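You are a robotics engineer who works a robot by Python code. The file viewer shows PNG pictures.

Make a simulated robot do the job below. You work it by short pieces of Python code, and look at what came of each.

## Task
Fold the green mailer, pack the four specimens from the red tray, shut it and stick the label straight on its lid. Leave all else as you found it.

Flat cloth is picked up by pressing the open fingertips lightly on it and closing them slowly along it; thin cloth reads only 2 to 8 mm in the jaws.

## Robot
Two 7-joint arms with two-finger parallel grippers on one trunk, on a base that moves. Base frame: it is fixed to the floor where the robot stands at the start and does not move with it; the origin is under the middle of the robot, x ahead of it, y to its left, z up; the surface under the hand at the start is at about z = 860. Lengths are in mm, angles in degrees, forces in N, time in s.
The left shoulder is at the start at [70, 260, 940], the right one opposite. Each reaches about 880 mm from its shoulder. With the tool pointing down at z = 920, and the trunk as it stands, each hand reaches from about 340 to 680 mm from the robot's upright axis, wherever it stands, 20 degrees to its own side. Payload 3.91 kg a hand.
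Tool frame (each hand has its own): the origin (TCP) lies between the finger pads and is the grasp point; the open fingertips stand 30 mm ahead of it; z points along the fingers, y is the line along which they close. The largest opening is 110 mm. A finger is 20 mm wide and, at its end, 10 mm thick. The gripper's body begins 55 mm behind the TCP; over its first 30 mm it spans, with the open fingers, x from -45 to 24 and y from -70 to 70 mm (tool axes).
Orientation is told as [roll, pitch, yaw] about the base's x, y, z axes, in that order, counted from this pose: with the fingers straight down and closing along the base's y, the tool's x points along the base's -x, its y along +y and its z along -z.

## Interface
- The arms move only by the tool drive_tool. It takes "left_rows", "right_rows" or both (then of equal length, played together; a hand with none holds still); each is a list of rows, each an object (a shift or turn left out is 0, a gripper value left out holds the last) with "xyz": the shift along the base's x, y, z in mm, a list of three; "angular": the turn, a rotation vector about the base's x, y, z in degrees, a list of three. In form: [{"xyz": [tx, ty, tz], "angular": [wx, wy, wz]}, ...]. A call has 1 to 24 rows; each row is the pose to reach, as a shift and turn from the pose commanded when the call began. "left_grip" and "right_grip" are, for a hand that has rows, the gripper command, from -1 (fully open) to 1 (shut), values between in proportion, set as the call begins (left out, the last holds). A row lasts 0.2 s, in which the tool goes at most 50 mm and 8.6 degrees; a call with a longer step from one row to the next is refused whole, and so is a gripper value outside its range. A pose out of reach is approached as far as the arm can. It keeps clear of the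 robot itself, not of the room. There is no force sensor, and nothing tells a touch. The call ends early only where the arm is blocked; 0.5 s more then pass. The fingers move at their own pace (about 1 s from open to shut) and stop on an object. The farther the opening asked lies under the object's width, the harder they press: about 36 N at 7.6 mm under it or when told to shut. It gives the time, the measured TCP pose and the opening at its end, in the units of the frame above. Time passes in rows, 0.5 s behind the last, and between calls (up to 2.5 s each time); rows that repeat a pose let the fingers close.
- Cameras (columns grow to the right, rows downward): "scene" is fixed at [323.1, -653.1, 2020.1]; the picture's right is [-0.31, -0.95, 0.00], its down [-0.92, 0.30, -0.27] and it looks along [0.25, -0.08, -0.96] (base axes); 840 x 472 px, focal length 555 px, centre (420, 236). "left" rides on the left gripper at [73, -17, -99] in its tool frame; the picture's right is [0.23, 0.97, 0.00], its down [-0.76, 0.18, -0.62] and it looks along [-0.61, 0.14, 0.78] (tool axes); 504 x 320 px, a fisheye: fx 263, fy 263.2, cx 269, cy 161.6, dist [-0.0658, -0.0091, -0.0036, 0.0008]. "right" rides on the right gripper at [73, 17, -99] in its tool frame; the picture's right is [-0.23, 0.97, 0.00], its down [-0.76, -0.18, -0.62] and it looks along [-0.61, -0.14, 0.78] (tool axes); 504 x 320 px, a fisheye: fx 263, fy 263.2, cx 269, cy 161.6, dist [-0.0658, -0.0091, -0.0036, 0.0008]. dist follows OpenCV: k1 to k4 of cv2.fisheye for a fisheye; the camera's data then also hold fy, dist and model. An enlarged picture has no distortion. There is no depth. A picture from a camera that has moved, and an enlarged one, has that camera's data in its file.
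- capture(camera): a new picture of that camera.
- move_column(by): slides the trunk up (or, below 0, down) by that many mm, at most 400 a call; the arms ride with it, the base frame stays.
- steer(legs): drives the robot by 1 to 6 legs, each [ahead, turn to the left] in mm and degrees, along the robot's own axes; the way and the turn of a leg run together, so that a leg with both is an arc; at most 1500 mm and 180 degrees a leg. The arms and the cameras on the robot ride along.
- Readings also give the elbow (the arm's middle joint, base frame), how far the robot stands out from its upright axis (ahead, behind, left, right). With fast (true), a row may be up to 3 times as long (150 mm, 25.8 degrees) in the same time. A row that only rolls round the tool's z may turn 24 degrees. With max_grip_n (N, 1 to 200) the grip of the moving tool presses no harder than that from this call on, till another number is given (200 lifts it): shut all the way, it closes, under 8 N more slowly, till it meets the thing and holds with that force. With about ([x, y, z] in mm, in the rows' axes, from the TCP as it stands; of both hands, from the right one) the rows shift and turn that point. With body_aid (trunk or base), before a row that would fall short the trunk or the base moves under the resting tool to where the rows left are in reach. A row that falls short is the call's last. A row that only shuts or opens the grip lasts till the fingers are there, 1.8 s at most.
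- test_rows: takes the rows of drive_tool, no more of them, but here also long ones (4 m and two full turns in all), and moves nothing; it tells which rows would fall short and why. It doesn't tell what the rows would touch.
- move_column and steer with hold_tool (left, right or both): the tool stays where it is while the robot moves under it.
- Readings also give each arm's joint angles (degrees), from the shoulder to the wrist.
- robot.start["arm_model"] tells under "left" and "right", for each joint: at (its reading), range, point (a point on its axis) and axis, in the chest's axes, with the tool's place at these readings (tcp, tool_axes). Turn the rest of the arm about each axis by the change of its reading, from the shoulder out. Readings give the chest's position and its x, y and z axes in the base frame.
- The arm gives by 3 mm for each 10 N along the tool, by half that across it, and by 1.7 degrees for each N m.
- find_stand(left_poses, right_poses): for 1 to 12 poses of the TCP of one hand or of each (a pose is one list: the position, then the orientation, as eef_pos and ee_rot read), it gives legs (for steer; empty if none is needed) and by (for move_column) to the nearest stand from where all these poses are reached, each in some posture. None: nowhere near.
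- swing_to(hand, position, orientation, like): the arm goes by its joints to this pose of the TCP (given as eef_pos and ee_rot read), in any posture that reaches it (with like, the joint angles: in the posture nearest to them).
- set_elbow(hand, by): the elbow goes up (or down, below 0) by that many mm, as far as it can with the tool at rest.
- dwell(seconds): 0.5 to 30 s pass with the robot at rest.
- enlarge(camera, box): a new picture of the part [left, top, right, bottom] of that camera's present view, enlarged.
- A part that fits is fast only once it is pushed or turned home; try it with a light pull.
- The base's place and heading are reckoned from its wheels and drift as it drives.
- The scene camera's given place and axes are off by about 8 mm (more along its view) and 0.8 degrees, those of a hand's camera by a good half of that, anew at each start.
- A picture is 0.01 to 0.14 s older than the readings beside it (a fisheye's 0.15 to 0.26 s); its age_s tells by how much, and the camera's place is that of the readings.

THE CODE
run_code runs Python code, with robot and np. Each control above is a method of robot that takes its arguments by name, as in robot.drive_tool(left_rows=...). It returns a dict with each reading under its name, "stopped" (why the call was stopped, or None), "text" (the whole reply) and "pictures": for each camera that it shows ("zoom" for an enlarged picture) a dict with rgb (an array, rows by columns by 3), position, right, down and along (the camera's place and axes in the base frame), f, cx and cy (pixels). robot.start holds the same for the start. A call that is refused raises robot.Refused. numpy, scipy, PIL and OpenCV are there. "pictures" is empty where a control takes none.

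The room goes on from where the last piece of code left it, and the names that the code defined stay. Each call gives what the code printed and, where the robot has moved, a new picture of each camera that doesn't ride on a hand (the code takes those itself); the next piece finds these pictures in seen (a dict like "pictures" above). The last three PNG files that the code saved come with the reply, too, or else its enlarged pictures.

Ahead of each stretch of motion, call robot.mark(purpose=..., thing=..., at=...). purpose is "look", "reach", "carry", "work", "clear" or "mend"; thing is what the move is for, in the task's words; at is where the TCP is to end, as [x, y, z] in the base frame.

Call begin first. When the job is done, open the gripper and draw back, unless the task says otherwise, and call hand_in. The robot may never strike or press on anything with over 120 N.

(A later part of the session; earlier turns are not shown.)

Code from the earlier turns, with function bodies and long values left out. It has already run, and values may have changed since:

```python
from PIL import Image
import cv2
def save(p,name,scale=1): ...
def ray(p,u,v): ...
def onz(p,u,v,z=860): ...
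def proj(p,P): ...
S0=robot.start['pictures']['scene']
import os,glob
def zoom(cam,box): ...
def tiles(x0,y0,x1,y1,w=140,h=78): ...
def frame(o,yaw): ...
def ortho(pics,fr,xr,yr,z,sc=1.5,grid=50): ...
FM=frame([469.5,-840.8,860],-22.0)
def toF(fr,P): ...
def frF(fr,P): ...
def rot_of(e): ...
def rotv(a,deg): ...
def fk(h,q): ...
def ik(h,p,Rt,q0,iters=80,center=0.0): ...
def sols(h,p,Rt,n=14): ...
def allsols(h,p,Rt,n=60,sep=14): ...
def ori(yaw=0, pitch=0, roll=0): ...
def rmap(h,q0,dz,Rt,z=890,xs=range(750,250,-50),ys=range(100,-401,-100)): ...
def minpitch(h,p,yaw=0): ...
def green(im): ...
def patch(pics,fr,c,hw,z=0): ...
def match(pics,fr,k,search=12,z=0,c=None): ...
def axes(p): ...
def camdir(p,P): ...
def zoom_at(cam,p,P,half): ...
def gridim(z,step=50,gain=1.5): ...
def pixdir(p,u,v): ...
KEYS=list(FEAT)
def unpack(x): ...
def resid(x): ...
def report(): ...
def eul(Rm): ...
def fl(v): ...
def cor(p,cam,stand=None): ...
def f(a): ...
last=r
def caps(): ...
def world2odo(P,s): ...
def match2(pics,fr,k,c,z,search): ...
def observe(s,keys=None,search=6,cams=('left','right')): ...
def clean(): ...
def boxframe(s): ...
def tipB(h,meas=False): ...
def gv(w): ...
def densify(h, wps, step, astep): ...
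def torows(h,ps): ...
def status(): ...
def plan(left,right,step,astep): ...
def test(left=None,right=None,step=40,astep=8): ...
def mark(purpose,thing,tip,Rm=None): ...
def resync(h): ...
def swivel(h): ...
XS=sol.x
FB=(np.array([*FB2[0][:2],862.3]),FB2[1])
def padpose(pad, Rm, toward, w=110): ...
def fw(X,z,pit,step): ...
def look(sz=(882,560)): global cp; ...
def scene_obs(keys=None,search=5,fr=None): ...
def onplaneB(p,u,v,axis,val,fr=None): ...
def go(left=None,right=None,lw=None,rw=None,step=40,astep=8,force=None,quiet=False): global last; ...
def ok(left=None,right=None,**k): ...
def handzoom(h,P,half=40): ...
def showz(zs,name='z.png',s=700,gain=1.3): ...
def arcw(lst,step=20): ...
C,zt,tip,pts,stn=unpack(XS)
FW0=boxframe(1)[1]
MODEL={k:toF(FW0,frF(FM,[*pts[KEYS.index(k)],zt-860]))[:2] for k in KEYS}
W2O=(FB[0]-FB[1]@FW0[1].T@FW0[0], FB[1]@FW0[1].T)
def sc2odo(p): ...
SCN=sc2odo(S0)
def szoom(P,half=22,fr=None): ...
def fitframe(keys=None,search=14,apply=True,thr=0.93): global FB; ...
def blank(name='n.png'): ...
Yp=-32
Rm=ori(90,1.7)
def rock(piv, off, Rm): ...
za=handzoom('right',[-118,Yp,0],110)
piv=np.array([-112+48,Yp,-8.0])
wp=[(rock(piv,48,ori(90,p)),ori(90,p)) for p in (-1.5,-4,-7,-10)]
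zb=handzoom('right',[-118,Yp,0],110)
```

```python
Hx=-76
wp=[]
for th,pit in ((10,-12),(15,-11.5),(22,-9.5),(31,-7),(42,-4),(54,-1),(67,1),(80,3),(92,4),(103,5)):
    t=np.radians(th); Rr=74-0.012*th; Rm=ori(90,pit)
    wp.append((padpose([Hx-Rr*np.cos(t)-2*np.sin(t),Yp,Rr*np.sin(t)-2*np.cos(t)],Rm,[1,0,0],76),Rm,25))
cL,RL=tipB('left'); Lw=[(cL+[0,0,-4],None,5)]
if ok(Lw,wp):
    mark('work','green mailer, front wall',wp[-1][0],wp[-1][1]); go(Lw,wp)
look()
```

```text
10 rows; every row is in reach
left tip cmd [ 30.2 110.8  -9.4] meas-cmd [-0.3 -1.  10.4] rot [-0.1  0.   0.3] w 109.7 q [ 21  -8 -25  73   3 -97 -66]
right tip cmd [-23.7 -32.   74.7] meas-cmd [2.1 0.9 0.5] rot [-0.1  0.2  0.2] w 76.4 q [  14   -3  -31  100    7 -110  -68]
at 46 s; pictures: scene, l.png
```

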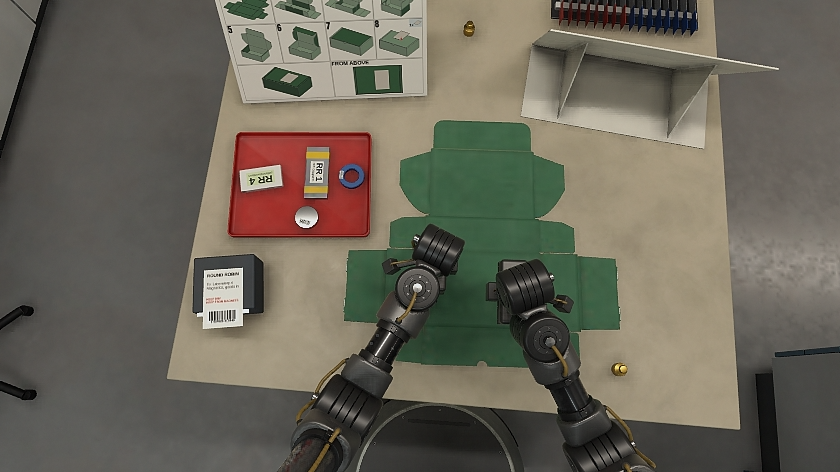

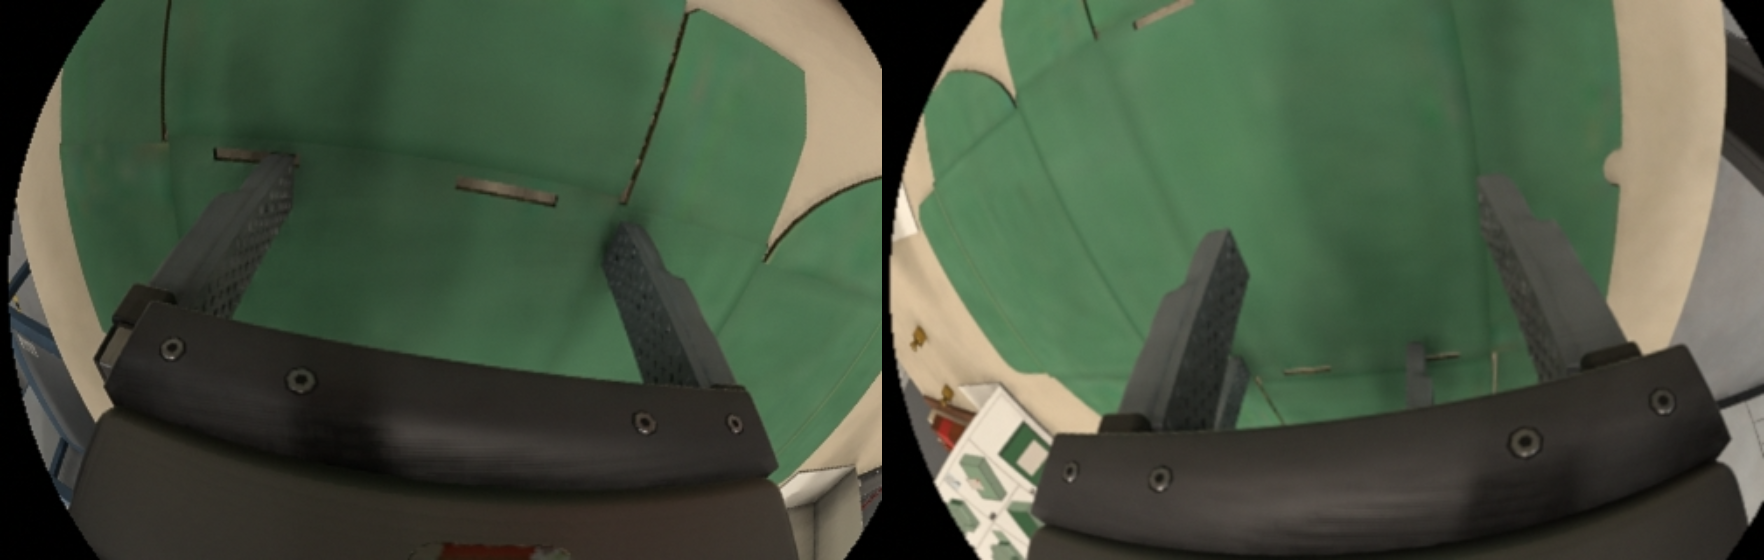

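```python
fitframe(); status()
def tri(views):
    A=np.zeros((3,3)); b=np.zeros(3)
    for p,u,v in views:
        o,d=ray(p,u,v); M=np.eye(3)-np.outer(d,d); A+=M; b+=M@o
    return toF(FB,np.linalg.solve(A,b))
zs=[handzoom('right',[-158,0,0],40),handzoom('left',[-158,123,0],60),szoom([-150,-60,0],50)]
showz(zs,'z.png',600)
zl=handzoom('left',[-100,150,0],70)
im=[ortho([z],FB,(-180,-60),(-60,200),0,sc=4,grid=10) for z in (zs[0],zl)]
Image.fromarray(np.vstack(im)).save('o1.png'); Image.fromarray(np.zeros((4,4,3),np.uint8)).save('n.png')
```

```text
shift [1.5 0.2] turn 0.51 ['notch', 'il_b', 'il_f', 'ir_b', 'ir_f', 'ebl', 'ebr', 'dl', 'dr', 'tl', 'tr', 'gl', 'gr', 'jr', 'kl', 'kr'] res 0.18
left tip cmd [ 29.6 110.3  -9.4] meas-cmd [-0.3 -0.9 10.4] rot [-0.1  0.   0.3] w 109.7 q [ 21  -8 -25  73   3 -97 -66]
right tip cmd [-25.5 -31.9  74.7] meas-cmd [2.1 0.9 0.5] rot [-0.1  0.2  0.2] w 76.4 q [  14   -3  -31  100    7 -110  -68]
at 46 s; pictures: o1.png
```

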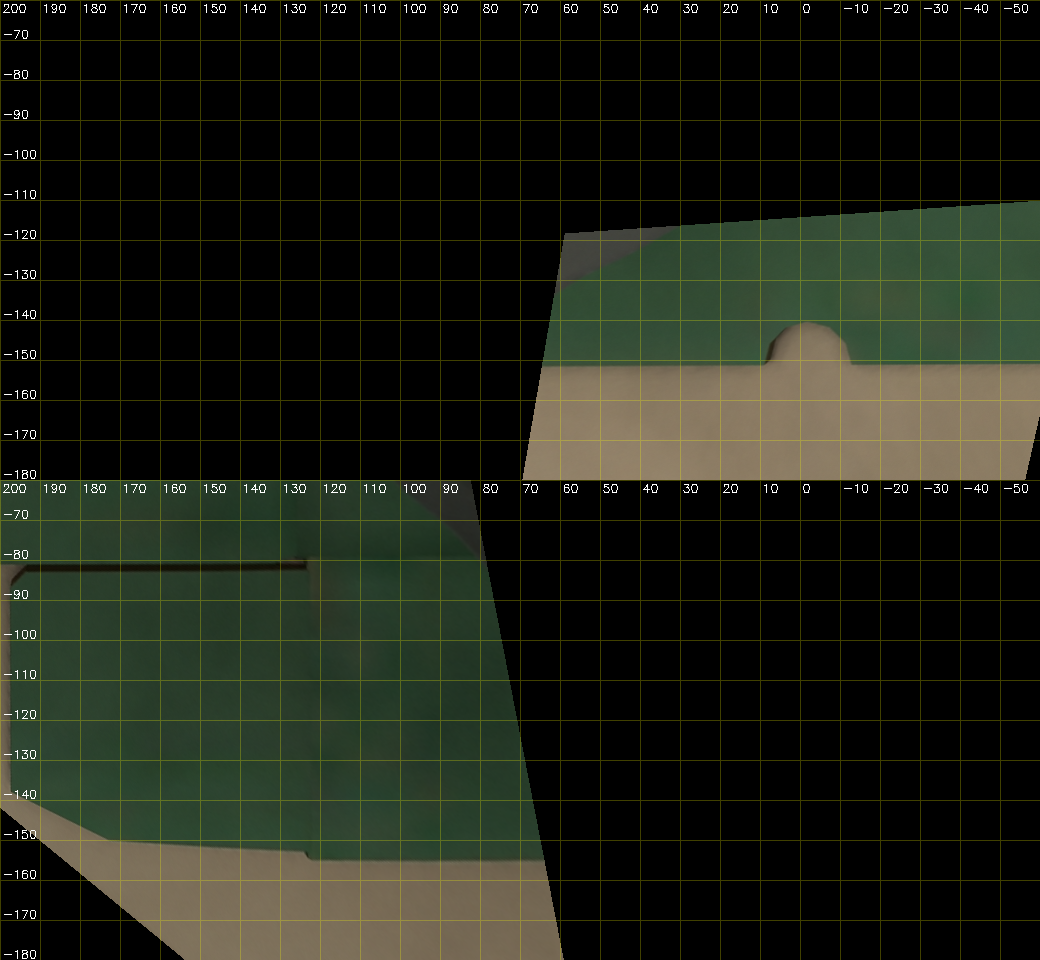

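```python
fs=sorted(f for f in os.listdir('.') if 'zoom' not in f); print(fs)
def handfit(h,keys=None,search=10,verbose=True):
    p=cor(robot.capture(camera=h)['pictures'][h],h); A=[];D=[];ks=[]
    for k in keys or KEYS:
        c=MODEL[k]; P=frF(FB,[*c,0]); dist=np.linalg.norm(P-p['position']); u,v=proj(p,P)
        if not (8<u<496 and 4<v<250) or dist>420: continue
        z=zoom_at(h,p,P,int(np.clip(263*40/dist,20,75)))
        if z is None: continue
        Q,sc=match2([cor(z,h)],FB,k,c,0,search)
        if Q is None or not sc>0.92: continue
        A.append(c);D.append(Q[:2]-c);ks.append(k)
    if verbose: print(h,'cam',toF(FB,p['position']).round(),{k:tuple(float(v) for v in d.round(1)) for k,d in zip(ks,D)})
    return np.array(A),np.array(D)
handfit('left');handfit('right'); print(last['text'])
Image.fromarray(np.zeros((4,4,3),np.uint8)).save('n.png')
```

```text
['.link', '.mark', '.new', '.shown', 'c.png', 'card.png', 'f.png', 'l.png', 'n.png', 'now.json', 'o1.png', 'o2.png', 'p.png', 'pics', 'printed.txt', 'r.png', 't.png', 'w.png', 'w2.png', 'z.png', 'z1.png', 'z2.png']
left cam [ 15. 178. 131.] {'s1': (-0.7, 0.6), 'ebl': (-2.9, -1.0), 'gl': (-3.2, 0.7)}
right cam [ -52. -105.  193.] {'s1': (5.0, -1.2), 'notch': (6.3, -1.4), 'dr': (5.3, -0.3), 'gr': (4.1, -0.6)}
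time: 46.4
left_eef_pos: [540.9, -758.2, 893.3]
left_ee_rot: [0.0, 1.9, -111.0]
left_width: 109.7
left_joint angles: [21.2, -8.1, -25.2, 73.2, 2.9, -96.6, -66.1]
left_elbow: [329.4, -537.4, 1082.4]
right_eef_pos: [442.3, -871.1, 967.4]
right_ee_rot: [-4.8, 0.1, 70.2]
right_width: 76.4
right_joint angles: [14.3, -2.9, -30.8, 99.9, 7.3, -109.7, -67.8]
right_elbow: [137.4, -911.3, 1060.5]
left joints allow a turn about the tool's z of: [260.0, -40.0]
right joints allow a turn about the tool's z of: [20.0, -80.0]
trunk travel left (down, up): [-930.0, 10.0]
robot x, y, heading: [42.9, -633.5, -21.8]
stands out: [579.0, 284.0, 325.0, 323.0]
chest position: [40.7, -631.2, 1419.4]
chest axes: [[0.9305, -0.3663, 0.0017], [0.3663, 0.9305, -0.0003], [-0.0014, 0.0009, 1.0]]
at 46 s; pictures: none, as the robot has not moved
```

```python
ps=sorted(os.listdir('pics')); sc=[f for f in ps if 'scene' in f]; print(len(ps),sc)
ims=[np.array(Image.open('pics/'+f).convert('RGB')) for f in sc if f.endswith('png')]
def g(im): return cv2.cvtColor(im[398:470,400:500],cv2.COLOR_RGB2GRAY).astype(np.float32)
ref=g(ims[-1])
for f,im in zip([f for f in sc if f.endswith('png')],ims):
    try:
        cc,Wm=cv2.findTransformECC(ref,g(im),np.eye(2,3,dtype=np.float32),cv2.MOTION_TRANSLATION); print(f,round(cc,2),Wm[:,2].round(2))
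    except Exception as e: print(f,'-')
```

```text
730 ['000_scene.json', '000_scene.png', '001_scene.json', '001_scene.png', '073_scene.json', '073_scene.png', '123_scene.json', '123_scene.png', '130_scene.json', '130_scene.png', '203_scene.json', '203_scene.png', '213_scene.json', '213_scene.png', '222_scene.json', '222_scene.png', '238_scene.json', '238_scene.png', '240_scene.json', '240_scene.png', '247_scene.json', '247_scene.png', '253_scene.json', '253_scene.png', '258_scene.json', '258_scene.png', '288_scene.json', '288_scene.png', '311_scene.json', '311_scene.png', '317_scene.json', '317_scene.png', '347_scene.json', '347_scene.png', '356_scene.json', '356_scene.png', '361_scene.json', '361_scene.png']
000_scene.png 0.92 [-4.85 -1.03]
001_scene.png 0.92 [-5.22 -1.08]
073_scene.png 0.92 [-5.51 -1.13]
123_scene.png 0.91 [-6.57 -1.17]
130_scene.png 1.0 [0.1  0.05]
203_scene.png 1.0 [0.09 0.07]
213_scene.png 1.0 [0.1  0.05]
222_scene.png 1.0 [0.07 0.07]
238_scene.png 1.0 [-0.   -0.02]
240_scene.png 1.0 [-0.01 -0.02]
247_scene.png 1.0 [-0.02 -0.02]
253_scene.png 1.0 [ 0.01 -0.  ]
258_scene.png 1.0 [-0.    0.01]
288_scene.png 1.0 [0.   0.01]
311_scene.png 1.0 [ 0.   -0.02]
317_scene.png 1.0 [0.02 0.01]
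347_scene.png 1.0 [-0.03 -0.  ]
356_scene.png 1.0 [-0.03 -0.02]
361_scene.png 1.0 [-0. -0.]
at 46 s; pictures: none, as the robot has not moved
```

```python
Yp=-26; Rm=ori(90,2)
wp=[([-95,Yp,25],ori(90,3),30),([-107,Yp,6],Rm,14),([-107,Yp,-2.0],Rm,4)]
mark('mend','green mailer, front wall',wp[-1][0],Rm); go(None,wp,rw=110)
za=handzoom('right',[-158,Yp,0],45); showz([za],'z.png',600)
```

```text
left tip cmd [ 29.6 110.3  -9.4] meas-cmd [-0.3 -0.9 10.4] rot [-0.1  0.   0.3] w 109.7 q [ 21  -8 -25  73   3 -97 -66]
right tip cmd [-107.  -26.   -2.] meas-cmd [0.2 0.7 1.8] rot [-0.2  0.1  0.2] w 110.3 q [   3    1  -36  100    7 -101  -63]
at 48 s; pictures: scene, z.png
```

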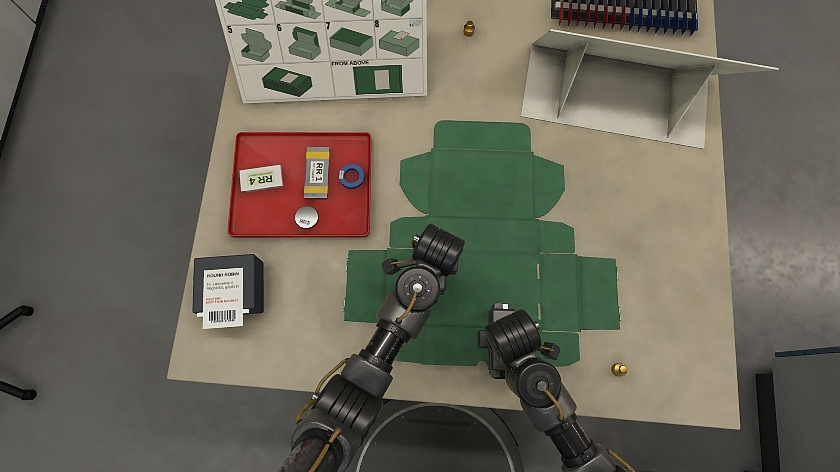

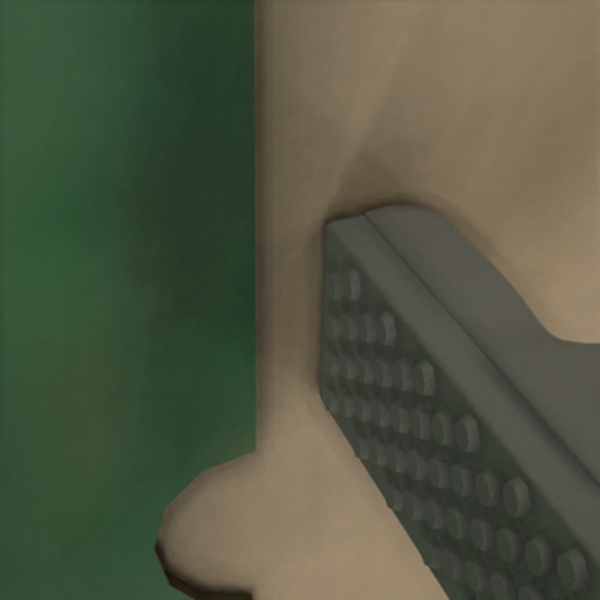

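```python
mark('work','green mailer, front wall',[-107,Yp,-1.5],Rm)
go(None,[([-107,Yp,-1.5],Rm,5)],rw=0,force=7); print(last['time'])
za=handzoom('right',[-158,Yp,0],45); fitframe(['il_b','il_f','ir_b','ir_f','tl','tr','ebr'],apply=False); showz([za],'z.png',600)
```

```text
left tip cmd [ 29.6 110.3  -9.4] meas-cmd [ 0.2 -1.1 10.4] rot [-0.2 -0.1  0.3] w 109.7 q [ 21  -8 -25  73   3 -96 -66]
right tip cmd [-107.   -26.    -1.5] meas-cmd [-3.4  0.   0.8] rot [-0.1  0.4  0.2] w 87.3 q [   3    1  -36  101    7 -102  -63]
53.4
shift [ 1. -0.] turn 0.28 ['il_b', 'il_f', 'ir_b', 'ir_f', 'tl', 'tr', 'ebr'] res 0.18
at 54 s; pictures: scene, z.png
```

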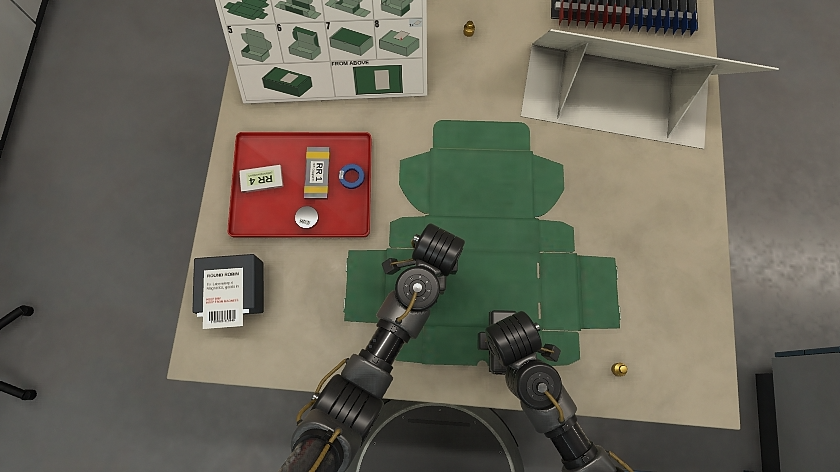

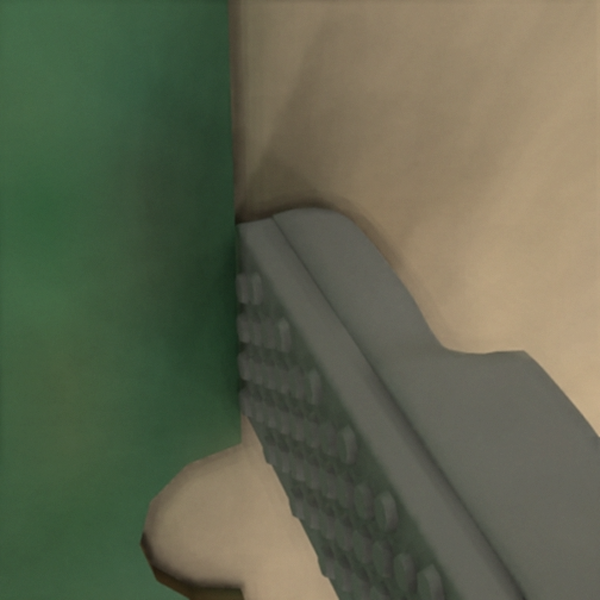

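```python
wp=[]
c0=np.array([-107,Yp,-1.5])
for th,pit in ((2,1),(6,-1),(12,-3),(19,-4),(27,-4),(36,-3),(46,-2),(56,0)):
    t=np.radians(th); Rm=ori(90,pit)
    pad=np.array([-107-43.6+77.5*(1-np.cos(t)),Yp,77.5*np.sin(t)-2.5])
    wp.append((padpose(pad,Rm,[1,0,0],87.3),Rm,25))
if ok(None,wp):
    mark('work','green mailer, front wall',wp[-1][0],wp[-1][1]); go(None,wp)
look()
```

```text
8 rows; every row is in reach
left tip cmd [ 29.6 110.3  -9.4] meas-cmd [ 0.7 -0.5 10. ] rot [-0.2 -0.2  0.5] w 109.2 q [ 21  -8 -25  73   3 -96 -66]
right tip cmd [-72.8 -26.   61.8] meas-cmd [0.  0.7 1.7] rot [ 0.1 -0.1  0.2] w 65.7 q [  10   -2  -33  103    9 -113  -68]
at 58 s; pictures: scene, l.png
```

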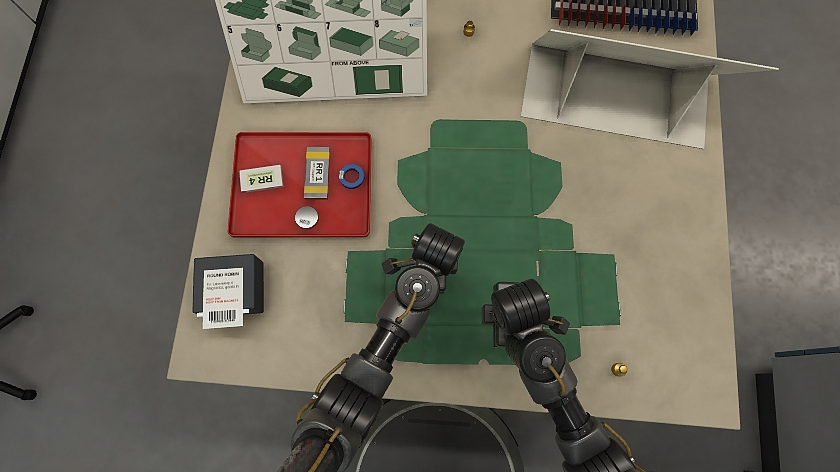

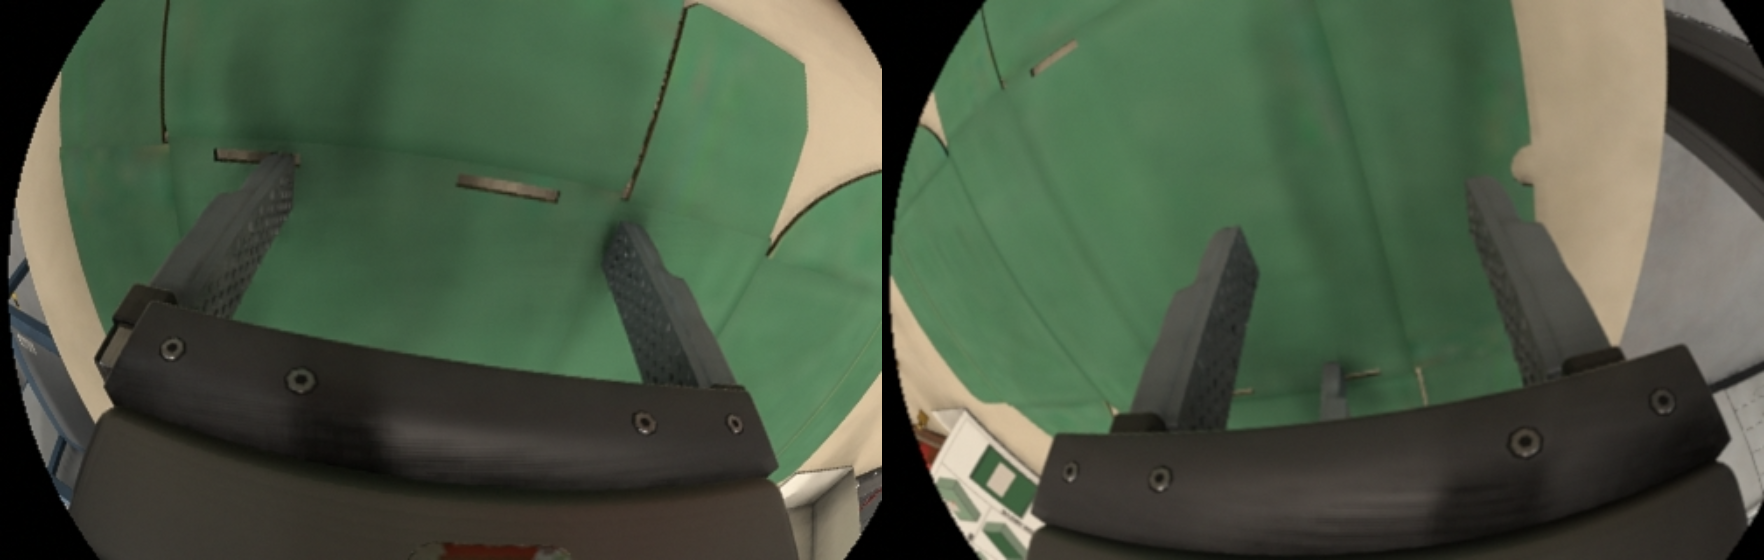

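```python
fitframe(); status(); print(robot.capture(camera='right').get('right_width'))
def chestB(dx=0,dy=0,dz=0):
    return np.array(last['chest position'])+np.array(last['chest axes']).T@[dx,dy,dz], np.array(last['chest axes']).T
def ikB(h,tip,Rm,q0,d=(0,0,0),center=0.6):
    o,A=chestB(*d); Rw=FB[1]@Rm; p=frF(FB,tip)-30*Rw[:,2]
    return ik(h,A.T@(p-o),A.T@Rw,q0,40,center)
print(toF(FB,last['chest position']), np.degrees(np.arctan2(*(FB[1].T@np.array(last['chest axes'][0]))[[1,0]])))
for dx in (0,-40,-70,-100,-140):
  for Y in (-30,-90):
    q=np.array(last['right_joint angles']); s=''
    for p in range(0,-71,-10):
        Rm=ori(90,p); q,e,mg,pts=ikB('right',rock([-68,Y,0],48,Rm),Rm,q,(dx,0,0)); s+=f' {p}:{q[5]:.0f}/{q[3]:.0f}/{q[1]:.0f}'+('' if e<2 else 'X')
    print(dx,Y,s)
Image.fromarray(np.zeros((4,4,3),np.uint8)).save('n.png')
```

```text
shift [3.6 0.3] turn 1.15 ['s3', 'notch', 'il_b', 'il_f', 'ir_b', 'ir_f', 'efr', 'ebl', 'ebr', 'dl', 'dr', 'tl', 'tr', 'gl', 'gr', 'jr', 'kl', 'kr'] res 0.38
left tip cmd [ 28.3 109.5  -9.4] meas-cmd [ 0.7 -0.5 10. ] rot [-0.2 -0.2  0.5] w 109.2 q [ 21  -8 -25  73   3 -96 -66]
right tip cmd [-76.9 -24.8  61.8] meas-cmd [0.  0.7 1.7] rot [ 0.1 -0.1  0.2] w 65.7 q [  10   -2  -33  103    9 -113  -68]
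None
[-486.82441136   69.86167979  557.        ] -3.1329953521349445
0 -30  0:-103/100/1 -10:-112/95/-3 -20:-115/87/-7X -30:-115/78/-11X -40:-115/66/-13X -50:-115/50/-15X -60:-115/5/-18X -70:-111/5/-16X
0 -90  0:-104/104/3 -10:-113/99/0 -20:-115/92/-4X -30:-115/83/-6X -40:-115/71/-9X -50:-115/56/-10X -60:-115/34/-11X -70:-112/2/-11X
-40 -30  0:-102/94/-2 -10:-111/88/-5 -20:-115/79/-9X -30:-115/68/-12X -40:-115/54/-14X -50:-115/30/-16X -60:-115/22/-16X -70:-115/22/-17X
-40 -90  0:-103/98/1 -10:-112/92/-2 -20:-115/83/-5X -30:-115/73/-7X -40:-115/59/-9X -50:-115/40/-11X -60:-111/2/-11X -70:-108/2/-11X
-70 -30  0:-101/89/-4 -10:-109/82/-7 -20:-115/72/-10 -30:-115/60/-13X -40:-115/41/-15X -50:-106/2/-16X -60:-107/2/-16X -70:-107/2/-16X
-70 -90  0:-102/93/-1 -10:-110/86/-4 -20:-115/76/-6X -30:-115/65/-8X -40:-115/48/-10X -50:-110/8/-11 -60:-110/8/-11X -70:-109/8/-11X
-100 -30  0:-99/83/-6 -10:-107/75/-9 -20:-112/64/-12 -30:-114/49/-14 -40:-106/15/-15 -50:-115/22/-16X -60:-115/22/-16X -70:-115/22/-16X
-100 -90  0:-100/87/-3 -10:-108/79/-5 -20:-114/69/-7 -30:-115/55/-9X -40:-115/33/-10X -50:-106/2/-11X -60:-107/2/-11X -70:-107/2/-11X
-140 -30  0:-96/74/-8 -10:-103/65/-11 -20:-106/51/-13 -30:-101/22/-14 -40:-111/22/-15X -50:-115/22/-16X -60:-115/22/-16X -70:-115/22/-16X
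-140 -90  0:-98/78/-5 -10:-105/69/-7 -20:-109/56/-9 -30:-109/36/-10 -40:-100/2/-11X -50:-105/2/-11X -60:-106/2/-11X -70:-106/2/-11X
at 62 s; pictures: none, as the robot has not moved
```

```python
YL=98; Rwdg=ori(-90,55)
def Lpad(X,z,pit,w=110,Y=None): Rm=ori(-90,pit); return (padpose([X,YL if Y is None else Y,z],Rm,[1,0,1],w),Rm)
Lw=[([25,115,40],ori(-90,6,2)),Lpad(-130,60,28,Y=110),Lpad(-178,20,52),Lpad(-172,7.5,55),Lpad(-140,7,55)]
test(Lw)
q=np.array(last['left_joint angles'])
for w in Lw:
    q,e,mg,pts=ikB('left',w[0],w[1],q); print(q.round(),round(e,1),pts[3].round(),pts[5].round())
Yp=-38
Rw=[([-100,Yp,20],ori(90,2)),([-104,Yp,-8],ori(90,0.7))]+[(rock([-45,Yp,-8],59,ori(90,p)),ori(90,p)) for p in (-4,-8,-11)]
test(None,Rw)
```

```text
11 rows; every row is in reach
[  19.   -4.  -32.   86.    9. -101.  -65.] 0.0 [ 220.  217. -346.] [ 486.   64. -299.]
[  22.   18.  -71.  118.    2. -100.  -17.] 0.0 [ 220.  352. -337.] [ 299.   57. -277.]
[  37.   11. -107.  112.  -42. -115.   59.] 0.0 [ 291.  301. -306.] [ 167.   37. -358.]
[  39.    9. -111.  108.  -44. -115.   66.] 1.8 [ 297.  289. -303.] [ 164.   37. -378.]
[  42.    9. -110.  107.  -45. -111.   66.] 0.0 [ 314.  292. -289.] [ 196.   39. -379.]
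6 rows; every row is in reach
at 62 s; pictures: scene
```

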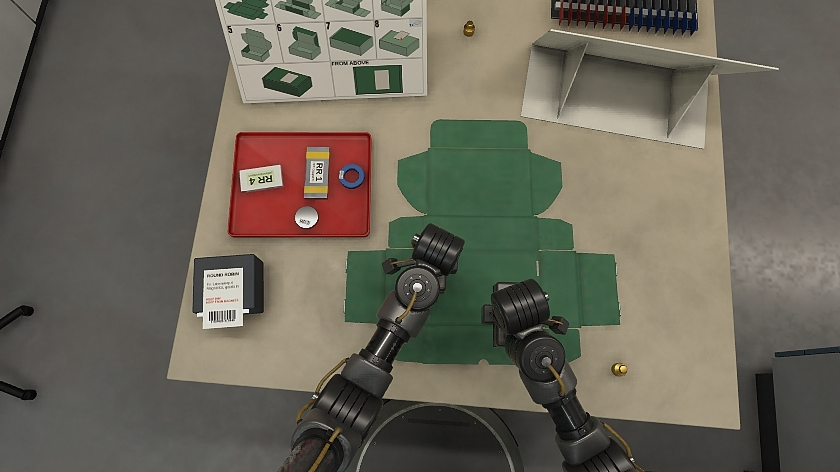

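```python
Rm=ori(90,1.4)
wp=[([-95,Yp,40],ori(90,1.4),12),([-105,Yp,7],Rm,14),([-105,Yp,-2.5],Rm,5)]
mark('mend','green mailer, front wall',wp[-1][0],Rm); go(None,wp,rw=110,force=200)
za=handzoom('right',[-158,Yp,0],45); showz([za],'z.png',600)
```

```text
left tip cmd [ 28.3 109.5  -9.4] meas-cmd [ 0.7 -0.5 10. ] rot [-0.2 -0.2  0.5] w 109.3 q [ 21  -8 -25  73   3 -96 -66]
right tip cmd [-105.   -38.    -2.5] meas-cmd [1.2 0.9 1.8] rot [-0.1 -0.1  0.2] w 109.9 q [   3    1  -33  100    8 -102  -68]
at 64 s; pictures: scene, z.png
```

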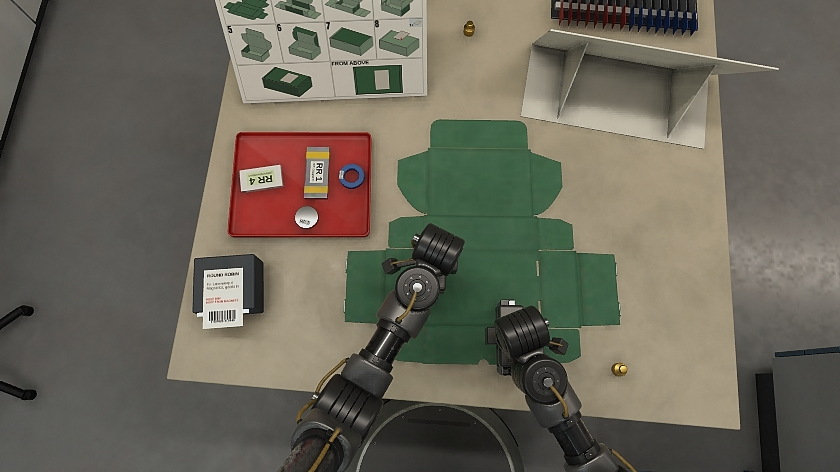

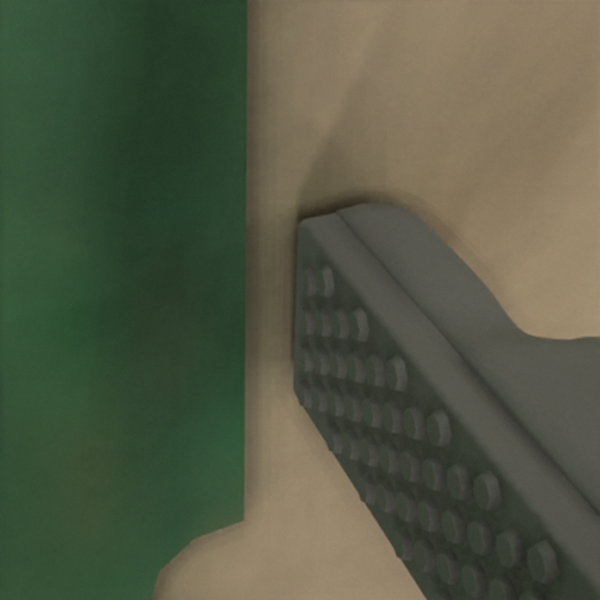

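```python
mark('work','green mailer, front wall',[-104,Yp,3],ori(90,-11))
go(None,[([-105,Yp,-3.0],Rm,0.17),([-104.3,Yp,-8.5],ori(90,0.7),3)],rw=97)
w0=last['right_width']
go(None,[([-103.5,Yp,-8.5],ori(90,0.7),0.3)],rw=w0-5)
w1=last['right_width']; off=w1/2+8
piv=np.array([-103.5+off,Yp,-8.0])
Rw=[(rock(piv,off,ori(90,p)),ori(90,p)) for p in (-1.5,-4,-7,-9.5,-11)]
go(None,Rw)
Lw=[([25,115,40],ori(-90,6,2),25),Lpad(-130,60,28,Y=110),Lpad(-178,20,52),Lpad(-174,10,55)]
za=handzoom('right',[-118,Yp,0],110); showz([za],'z.png',800)
if ok(Lw): print('left path fine')
```

```text
left tip cmd [ 28.3 109.5  -9.4] meas-cmd [ 0.7 -0.6 10.1] rot [-0.2 -0.2  0.4] w 109.7 q [ 21  -8 -25  73   3 -96 -66]
right tip cmd [-104.3  -38.    -8.5] meas-cmd [-2.7  0.3  7.4] rot [-0.1 -0.8  0.3] w 97.6 q [   3    1  -33  100    8 -102  -68]
left tip cmd [ 28.3 109.5  -9.4] meas-cmd [ 0.7 -0.6 10.1] rot [-0.2 -0.2  0.4] w 109.2 q [ 21  -8 -25  72   3 -96 -66]
right tip cmd [-103.5  -38.    -8.5] meas-cmd [-4.1  0.4  7.3] rot [-0.1 -0.8  0.4] w 96.1 q [   3    1  -33  100    8 -102  -68]
left tip cmd [ 28.3 109.5  -9.4] meas-cmd [ 0.4 -0.6 10.1] rot [-0.2 -0.1  0.3] w 109.0 q [ 21  -8 -25  72   3 -96 -66]
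right tip cmd [-102.5  -38.     2.7] meas-cmd [-3.7  1.2  6.5] rot [-0.2 -1.6  0.4] w 95.4 q [   7   -5  -27   94    7 -112  -73]
10 rows; every row is in reach
left path fine
at 68 s; pictures: scene, z.png
```

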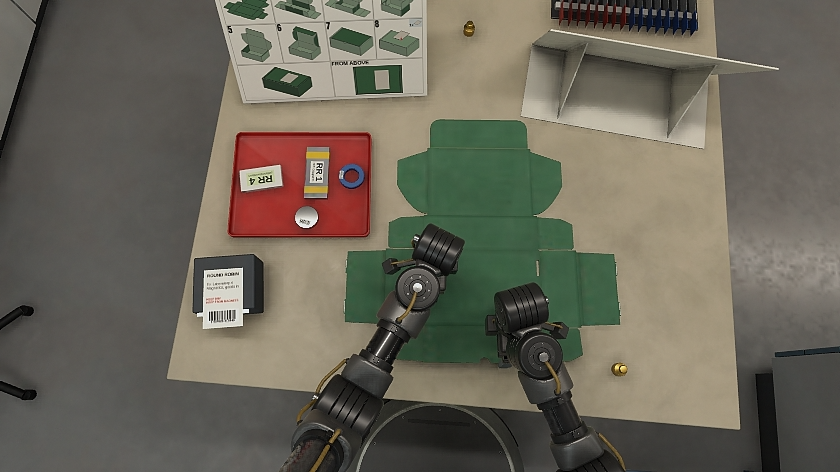

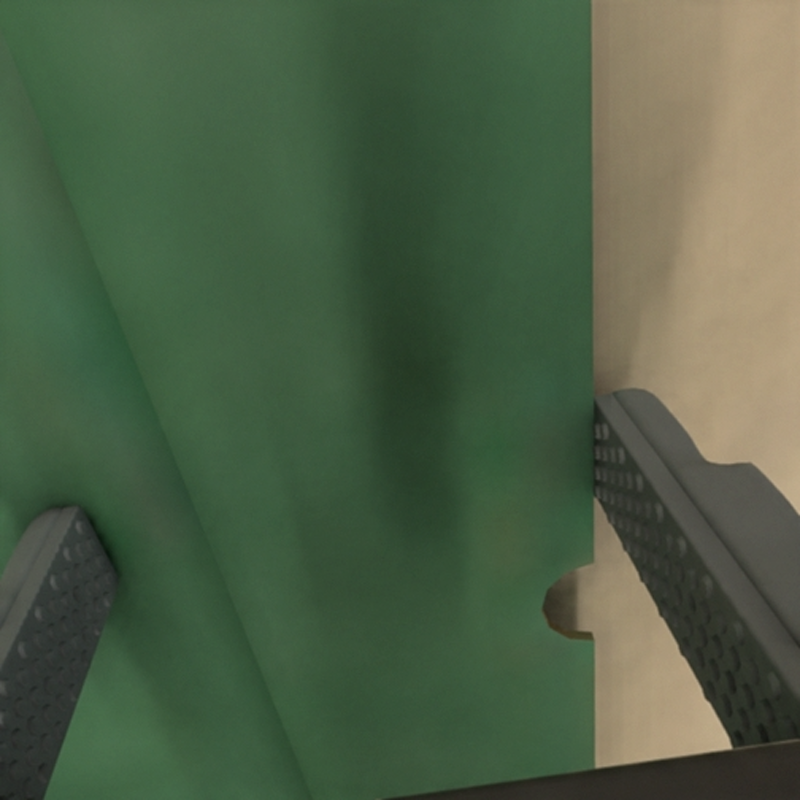

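```python
cR,RR=tipB('right')
go(None,[(cR+[-0.5,0,-2.5],None,1.3)],rw=89.4,quiet=True)
mark('reach','green mailer, front wall',*Lw[-1][:2]); go(Lw)
look(); za=handzoom('left',[-155,YL,10],60); zb=handzoom('right',[-118,Yp,0],110); showz([za,zb],'z.png',800)
```

```text
left tip cmd [-142.5   98.    55.1] meas-cmd [-0.5  1.6  1.1] rot [-0.2  0.3  0.4] w 110.1 q [  48    4 -128  110  -15 -114   55]
right tip cmd [-103.   -38.     0.2] meas-cmd [5.3 3.4 7.7] rot [ 0.  -2.   0.2] w 88.9 q [   8   -5  -27   94    7 -111  -73]
at 72 s; pictures: scene, l.png, z.png
```

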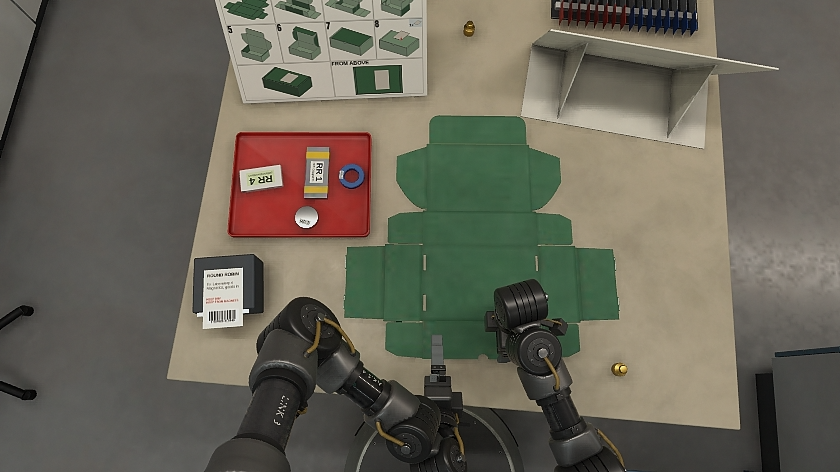

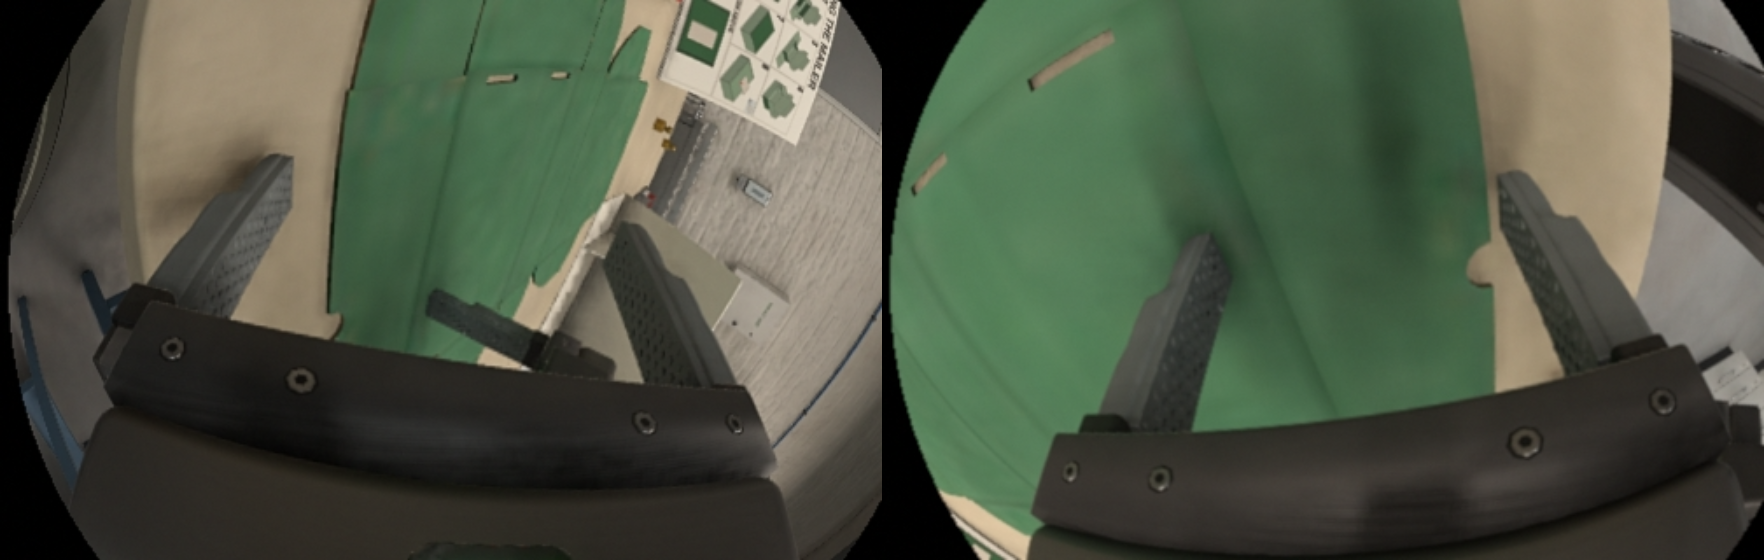

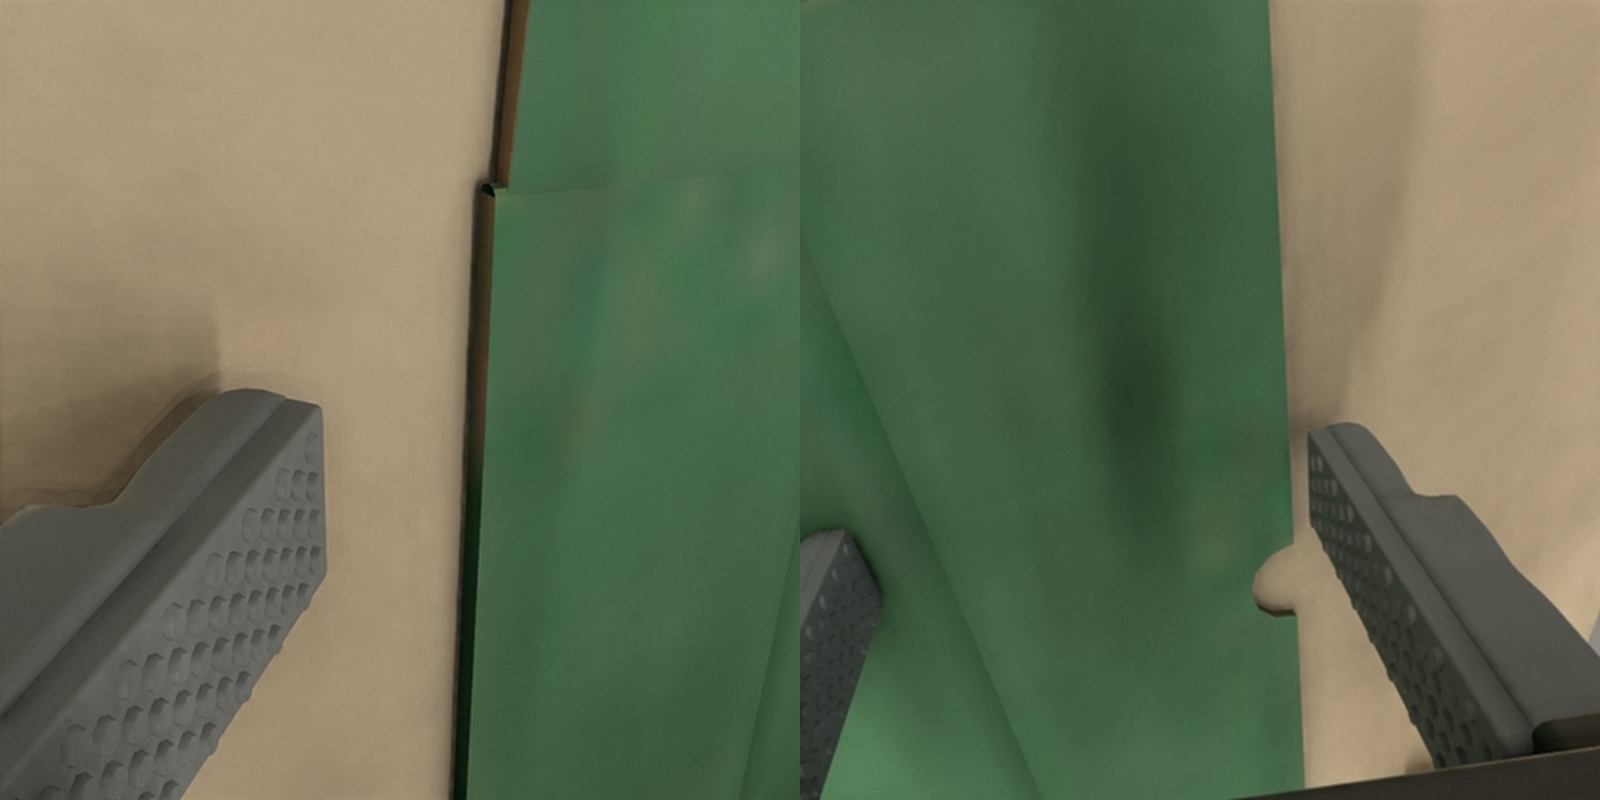

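```python
FB=(frF(FB,[10,0,0]),FB[1]); fitframe(); status()
Rm=ori(90,1.2)
cR,RR=tipB('right')
wp=[([cR[0]+2,Yp,14],ori(90,-5),8),([-106,Yp,8],Rm,10),([-106,Yp,-3],Rm,6)]
mark('mend','green mailer, front wall',wp[-1][0],Rm)
go(None,wp[:1],quiet=True)
go([Lpad(-168,8,55)],wp[1:],rw=110)
za=handzoom('right',[-158,Yp,0],45); zb=handzoom('left',[-160,YL,0],45); showz([za,zb],'z.png',600)
```

```text
shift [0.3 1.4] turn 0.26 ['s1', 's2', 's3', 'notch', 'il_b', 'il_f', 'ir_b', 'ir_f', 'efl', 'efr', 'ebl', 'ebr', 'dl', 'dr', 'tl', 'tr', 'gl', 'gr', 'jl', 'jr', 'kl', 'kr'] res 0.28
left tip cmd [-152.3   97.3   55.1] meas-cmd [-0.5  1.6  1.1] rot [-0.2  0.3  0.4] w 110.1 q [  48    4 -128  110  -15 -114   55]
right tip cmd [-113.4  -38.9    0.2] meas-cmd [5.3 3.4 7.7] rot [-0.  -2.   0.2] w 88.9 q [   8   -5  -27   94    7 -111  -73]
left tip cmd [-136.5   98.    53.1] meas-cmd [-0.7 -0.1  1.1] rot [-0.1  0.3  0.1] w 110.1 q [  49    5 -127  110  -16 -112   54]
right tip cmd [-106.  -38.   -3.] meas-cmd [ 0.9 -0.2  2.9] rot [-0.  -0.2 -0.1] w 109.7 q [   4    0  -32   99    7 -101  -68]
at 74 s; pictures: scene, z.png
```

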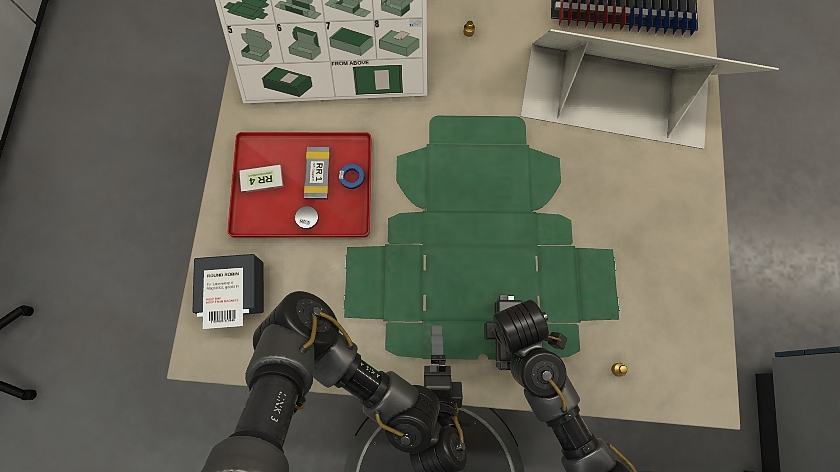

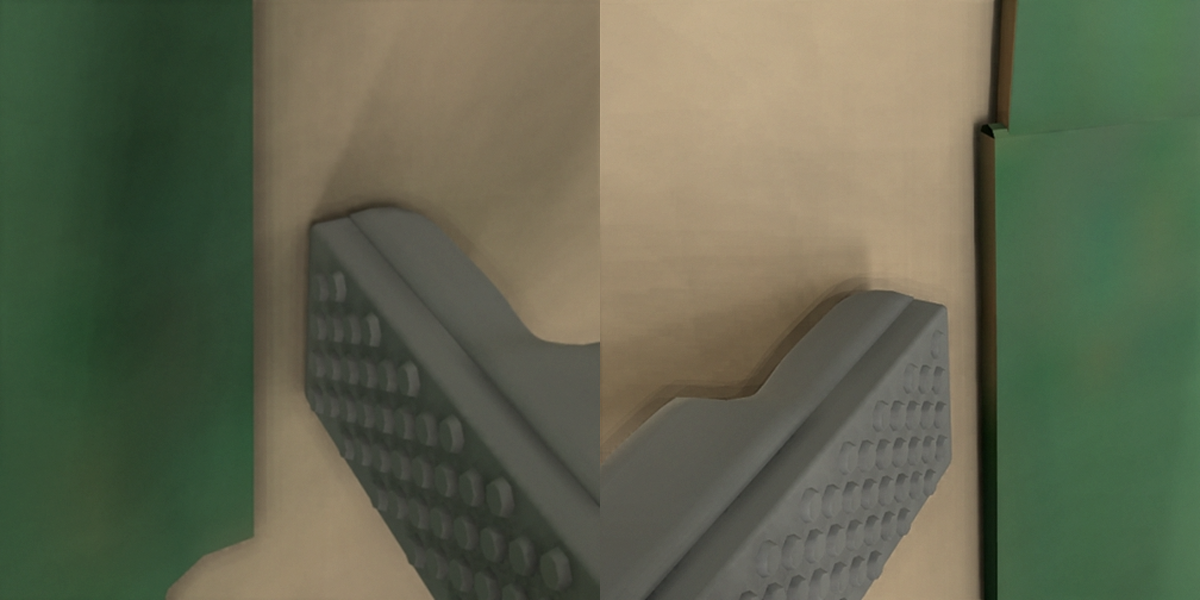

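```python
mark('work','green mailer, front wall',[-107,Yp,3],ori(90,-11))
go([Lpad(-168,5,55)],[([-108,Yp,-9.5],ori(90,0.5),3.5)],quiet=True)
go(None,[([-108.3,Yp,-9.5],ori(90,0.5),0.11)],rw=99)
za=handzoom('right',[-158,Yp,0],45); zb=handzoom('left',[-160,YL,0],45); fitframe(['s1','s2','il_b','il_f','ir_b','ir_f','tl','tr','ebr','ebl'],apply=False); showz([za,zb],'z.png',600)
```

```text
left tip cmd [-136.5   98.    50.1] meas-cmd [-0.8  0.1  1.6] rot [-0.2  0.  -0. ] w 109.8 q [  49    5 -128  109  -16 -111   55]
right tip cmd [-108.3  -38.    -9.5] meas-cmd [0.7 1.6 8.2] rot [-0.  -0.9 -0.1] w 100.7 q [   4    0  -32   99    7 -101  -68]
shift [-1.9  0.3] turn -0.05 ['s1', 's2', 'il_b', 'il_f', 'ir_b', 'ir_f', 'tl', 'tr', 'ebr', 'ebl'] res 0.23
at 76 s; pictures: scene, z.png
```

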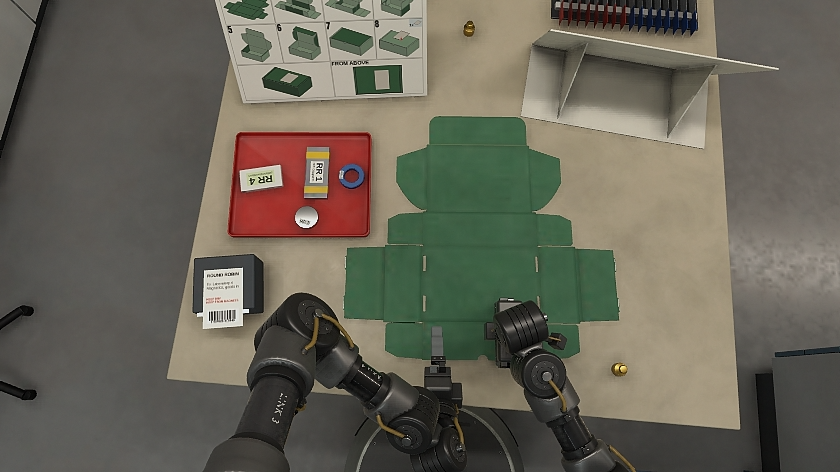

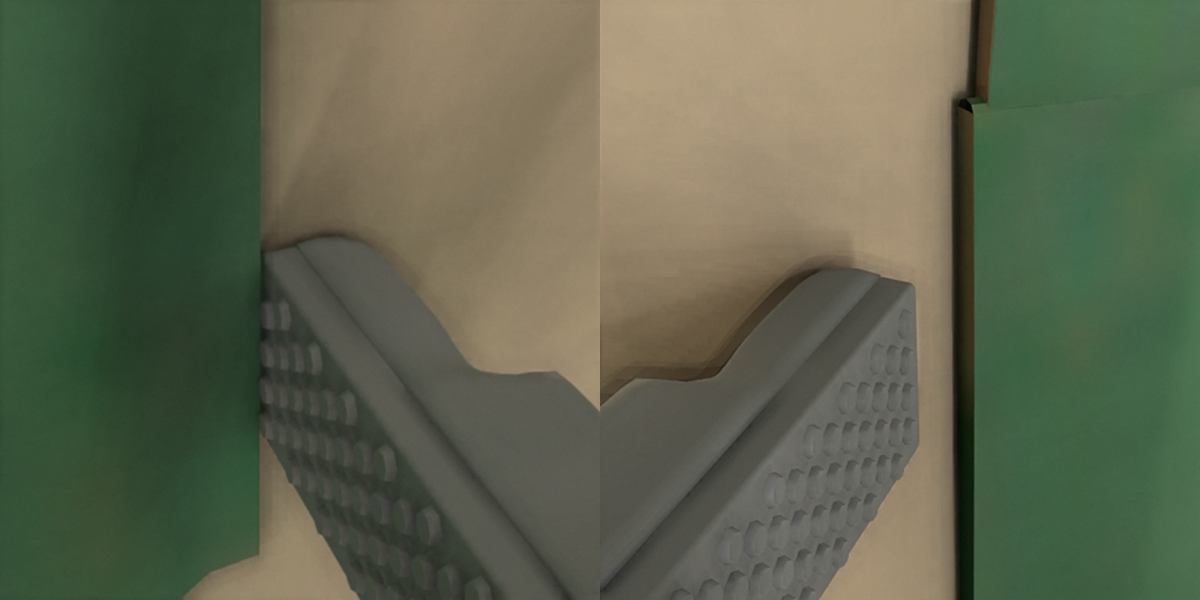

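```python
FB=(frF(FB,[-1.9,0.3,0]),FB[1]); cR,RR=tipB('right'); Yp=cR[1]
off=100.7/2+8; piv=np.array([cR[0]+off,Yp,-10.0])
Rw=[(cR+[0,0,-0.7],RR),(cR+[0,0,-1.2],RR)]+[(rock(piv,off,ori(90,p)),ori(90,p)) for p in (-2,-5,-8,-10.5,-11.5)]
cL,RL=tipB('left')
Lw=[(cL,RL)]*7+[Lpad(-156,5,55),Lpad(-146,5,55)]
if ok(Lw,Rw):
    mark('work','green mailer, front wall',*Lw[-1]); go(Lw,Rw,rw=0,force=13)
za=handzoom('right',[-118,Yp,0],110); zb=handzoom('left',[-150,YL,10],55); showz([za,zb],'z.png',750)
```

```text
9 rows; every row is in reach
left tip cmd [-114.5   98.    50.1] meas-cmd [-1.3  0.3  2.1] rot [-0.2 -0.   0.1] w 109.9 q [  51    6 -126  108  -16 -108   54]
right tip cmd [-105.2  -38.3    1.6] meas-cmd [-1.2  1.   7.7] rot [-0.  -1.9 -0.1] w 96.5 q [   8   -6  -26   92    6 -111  -73]
at 83 s; pictures: scene, z.png
```

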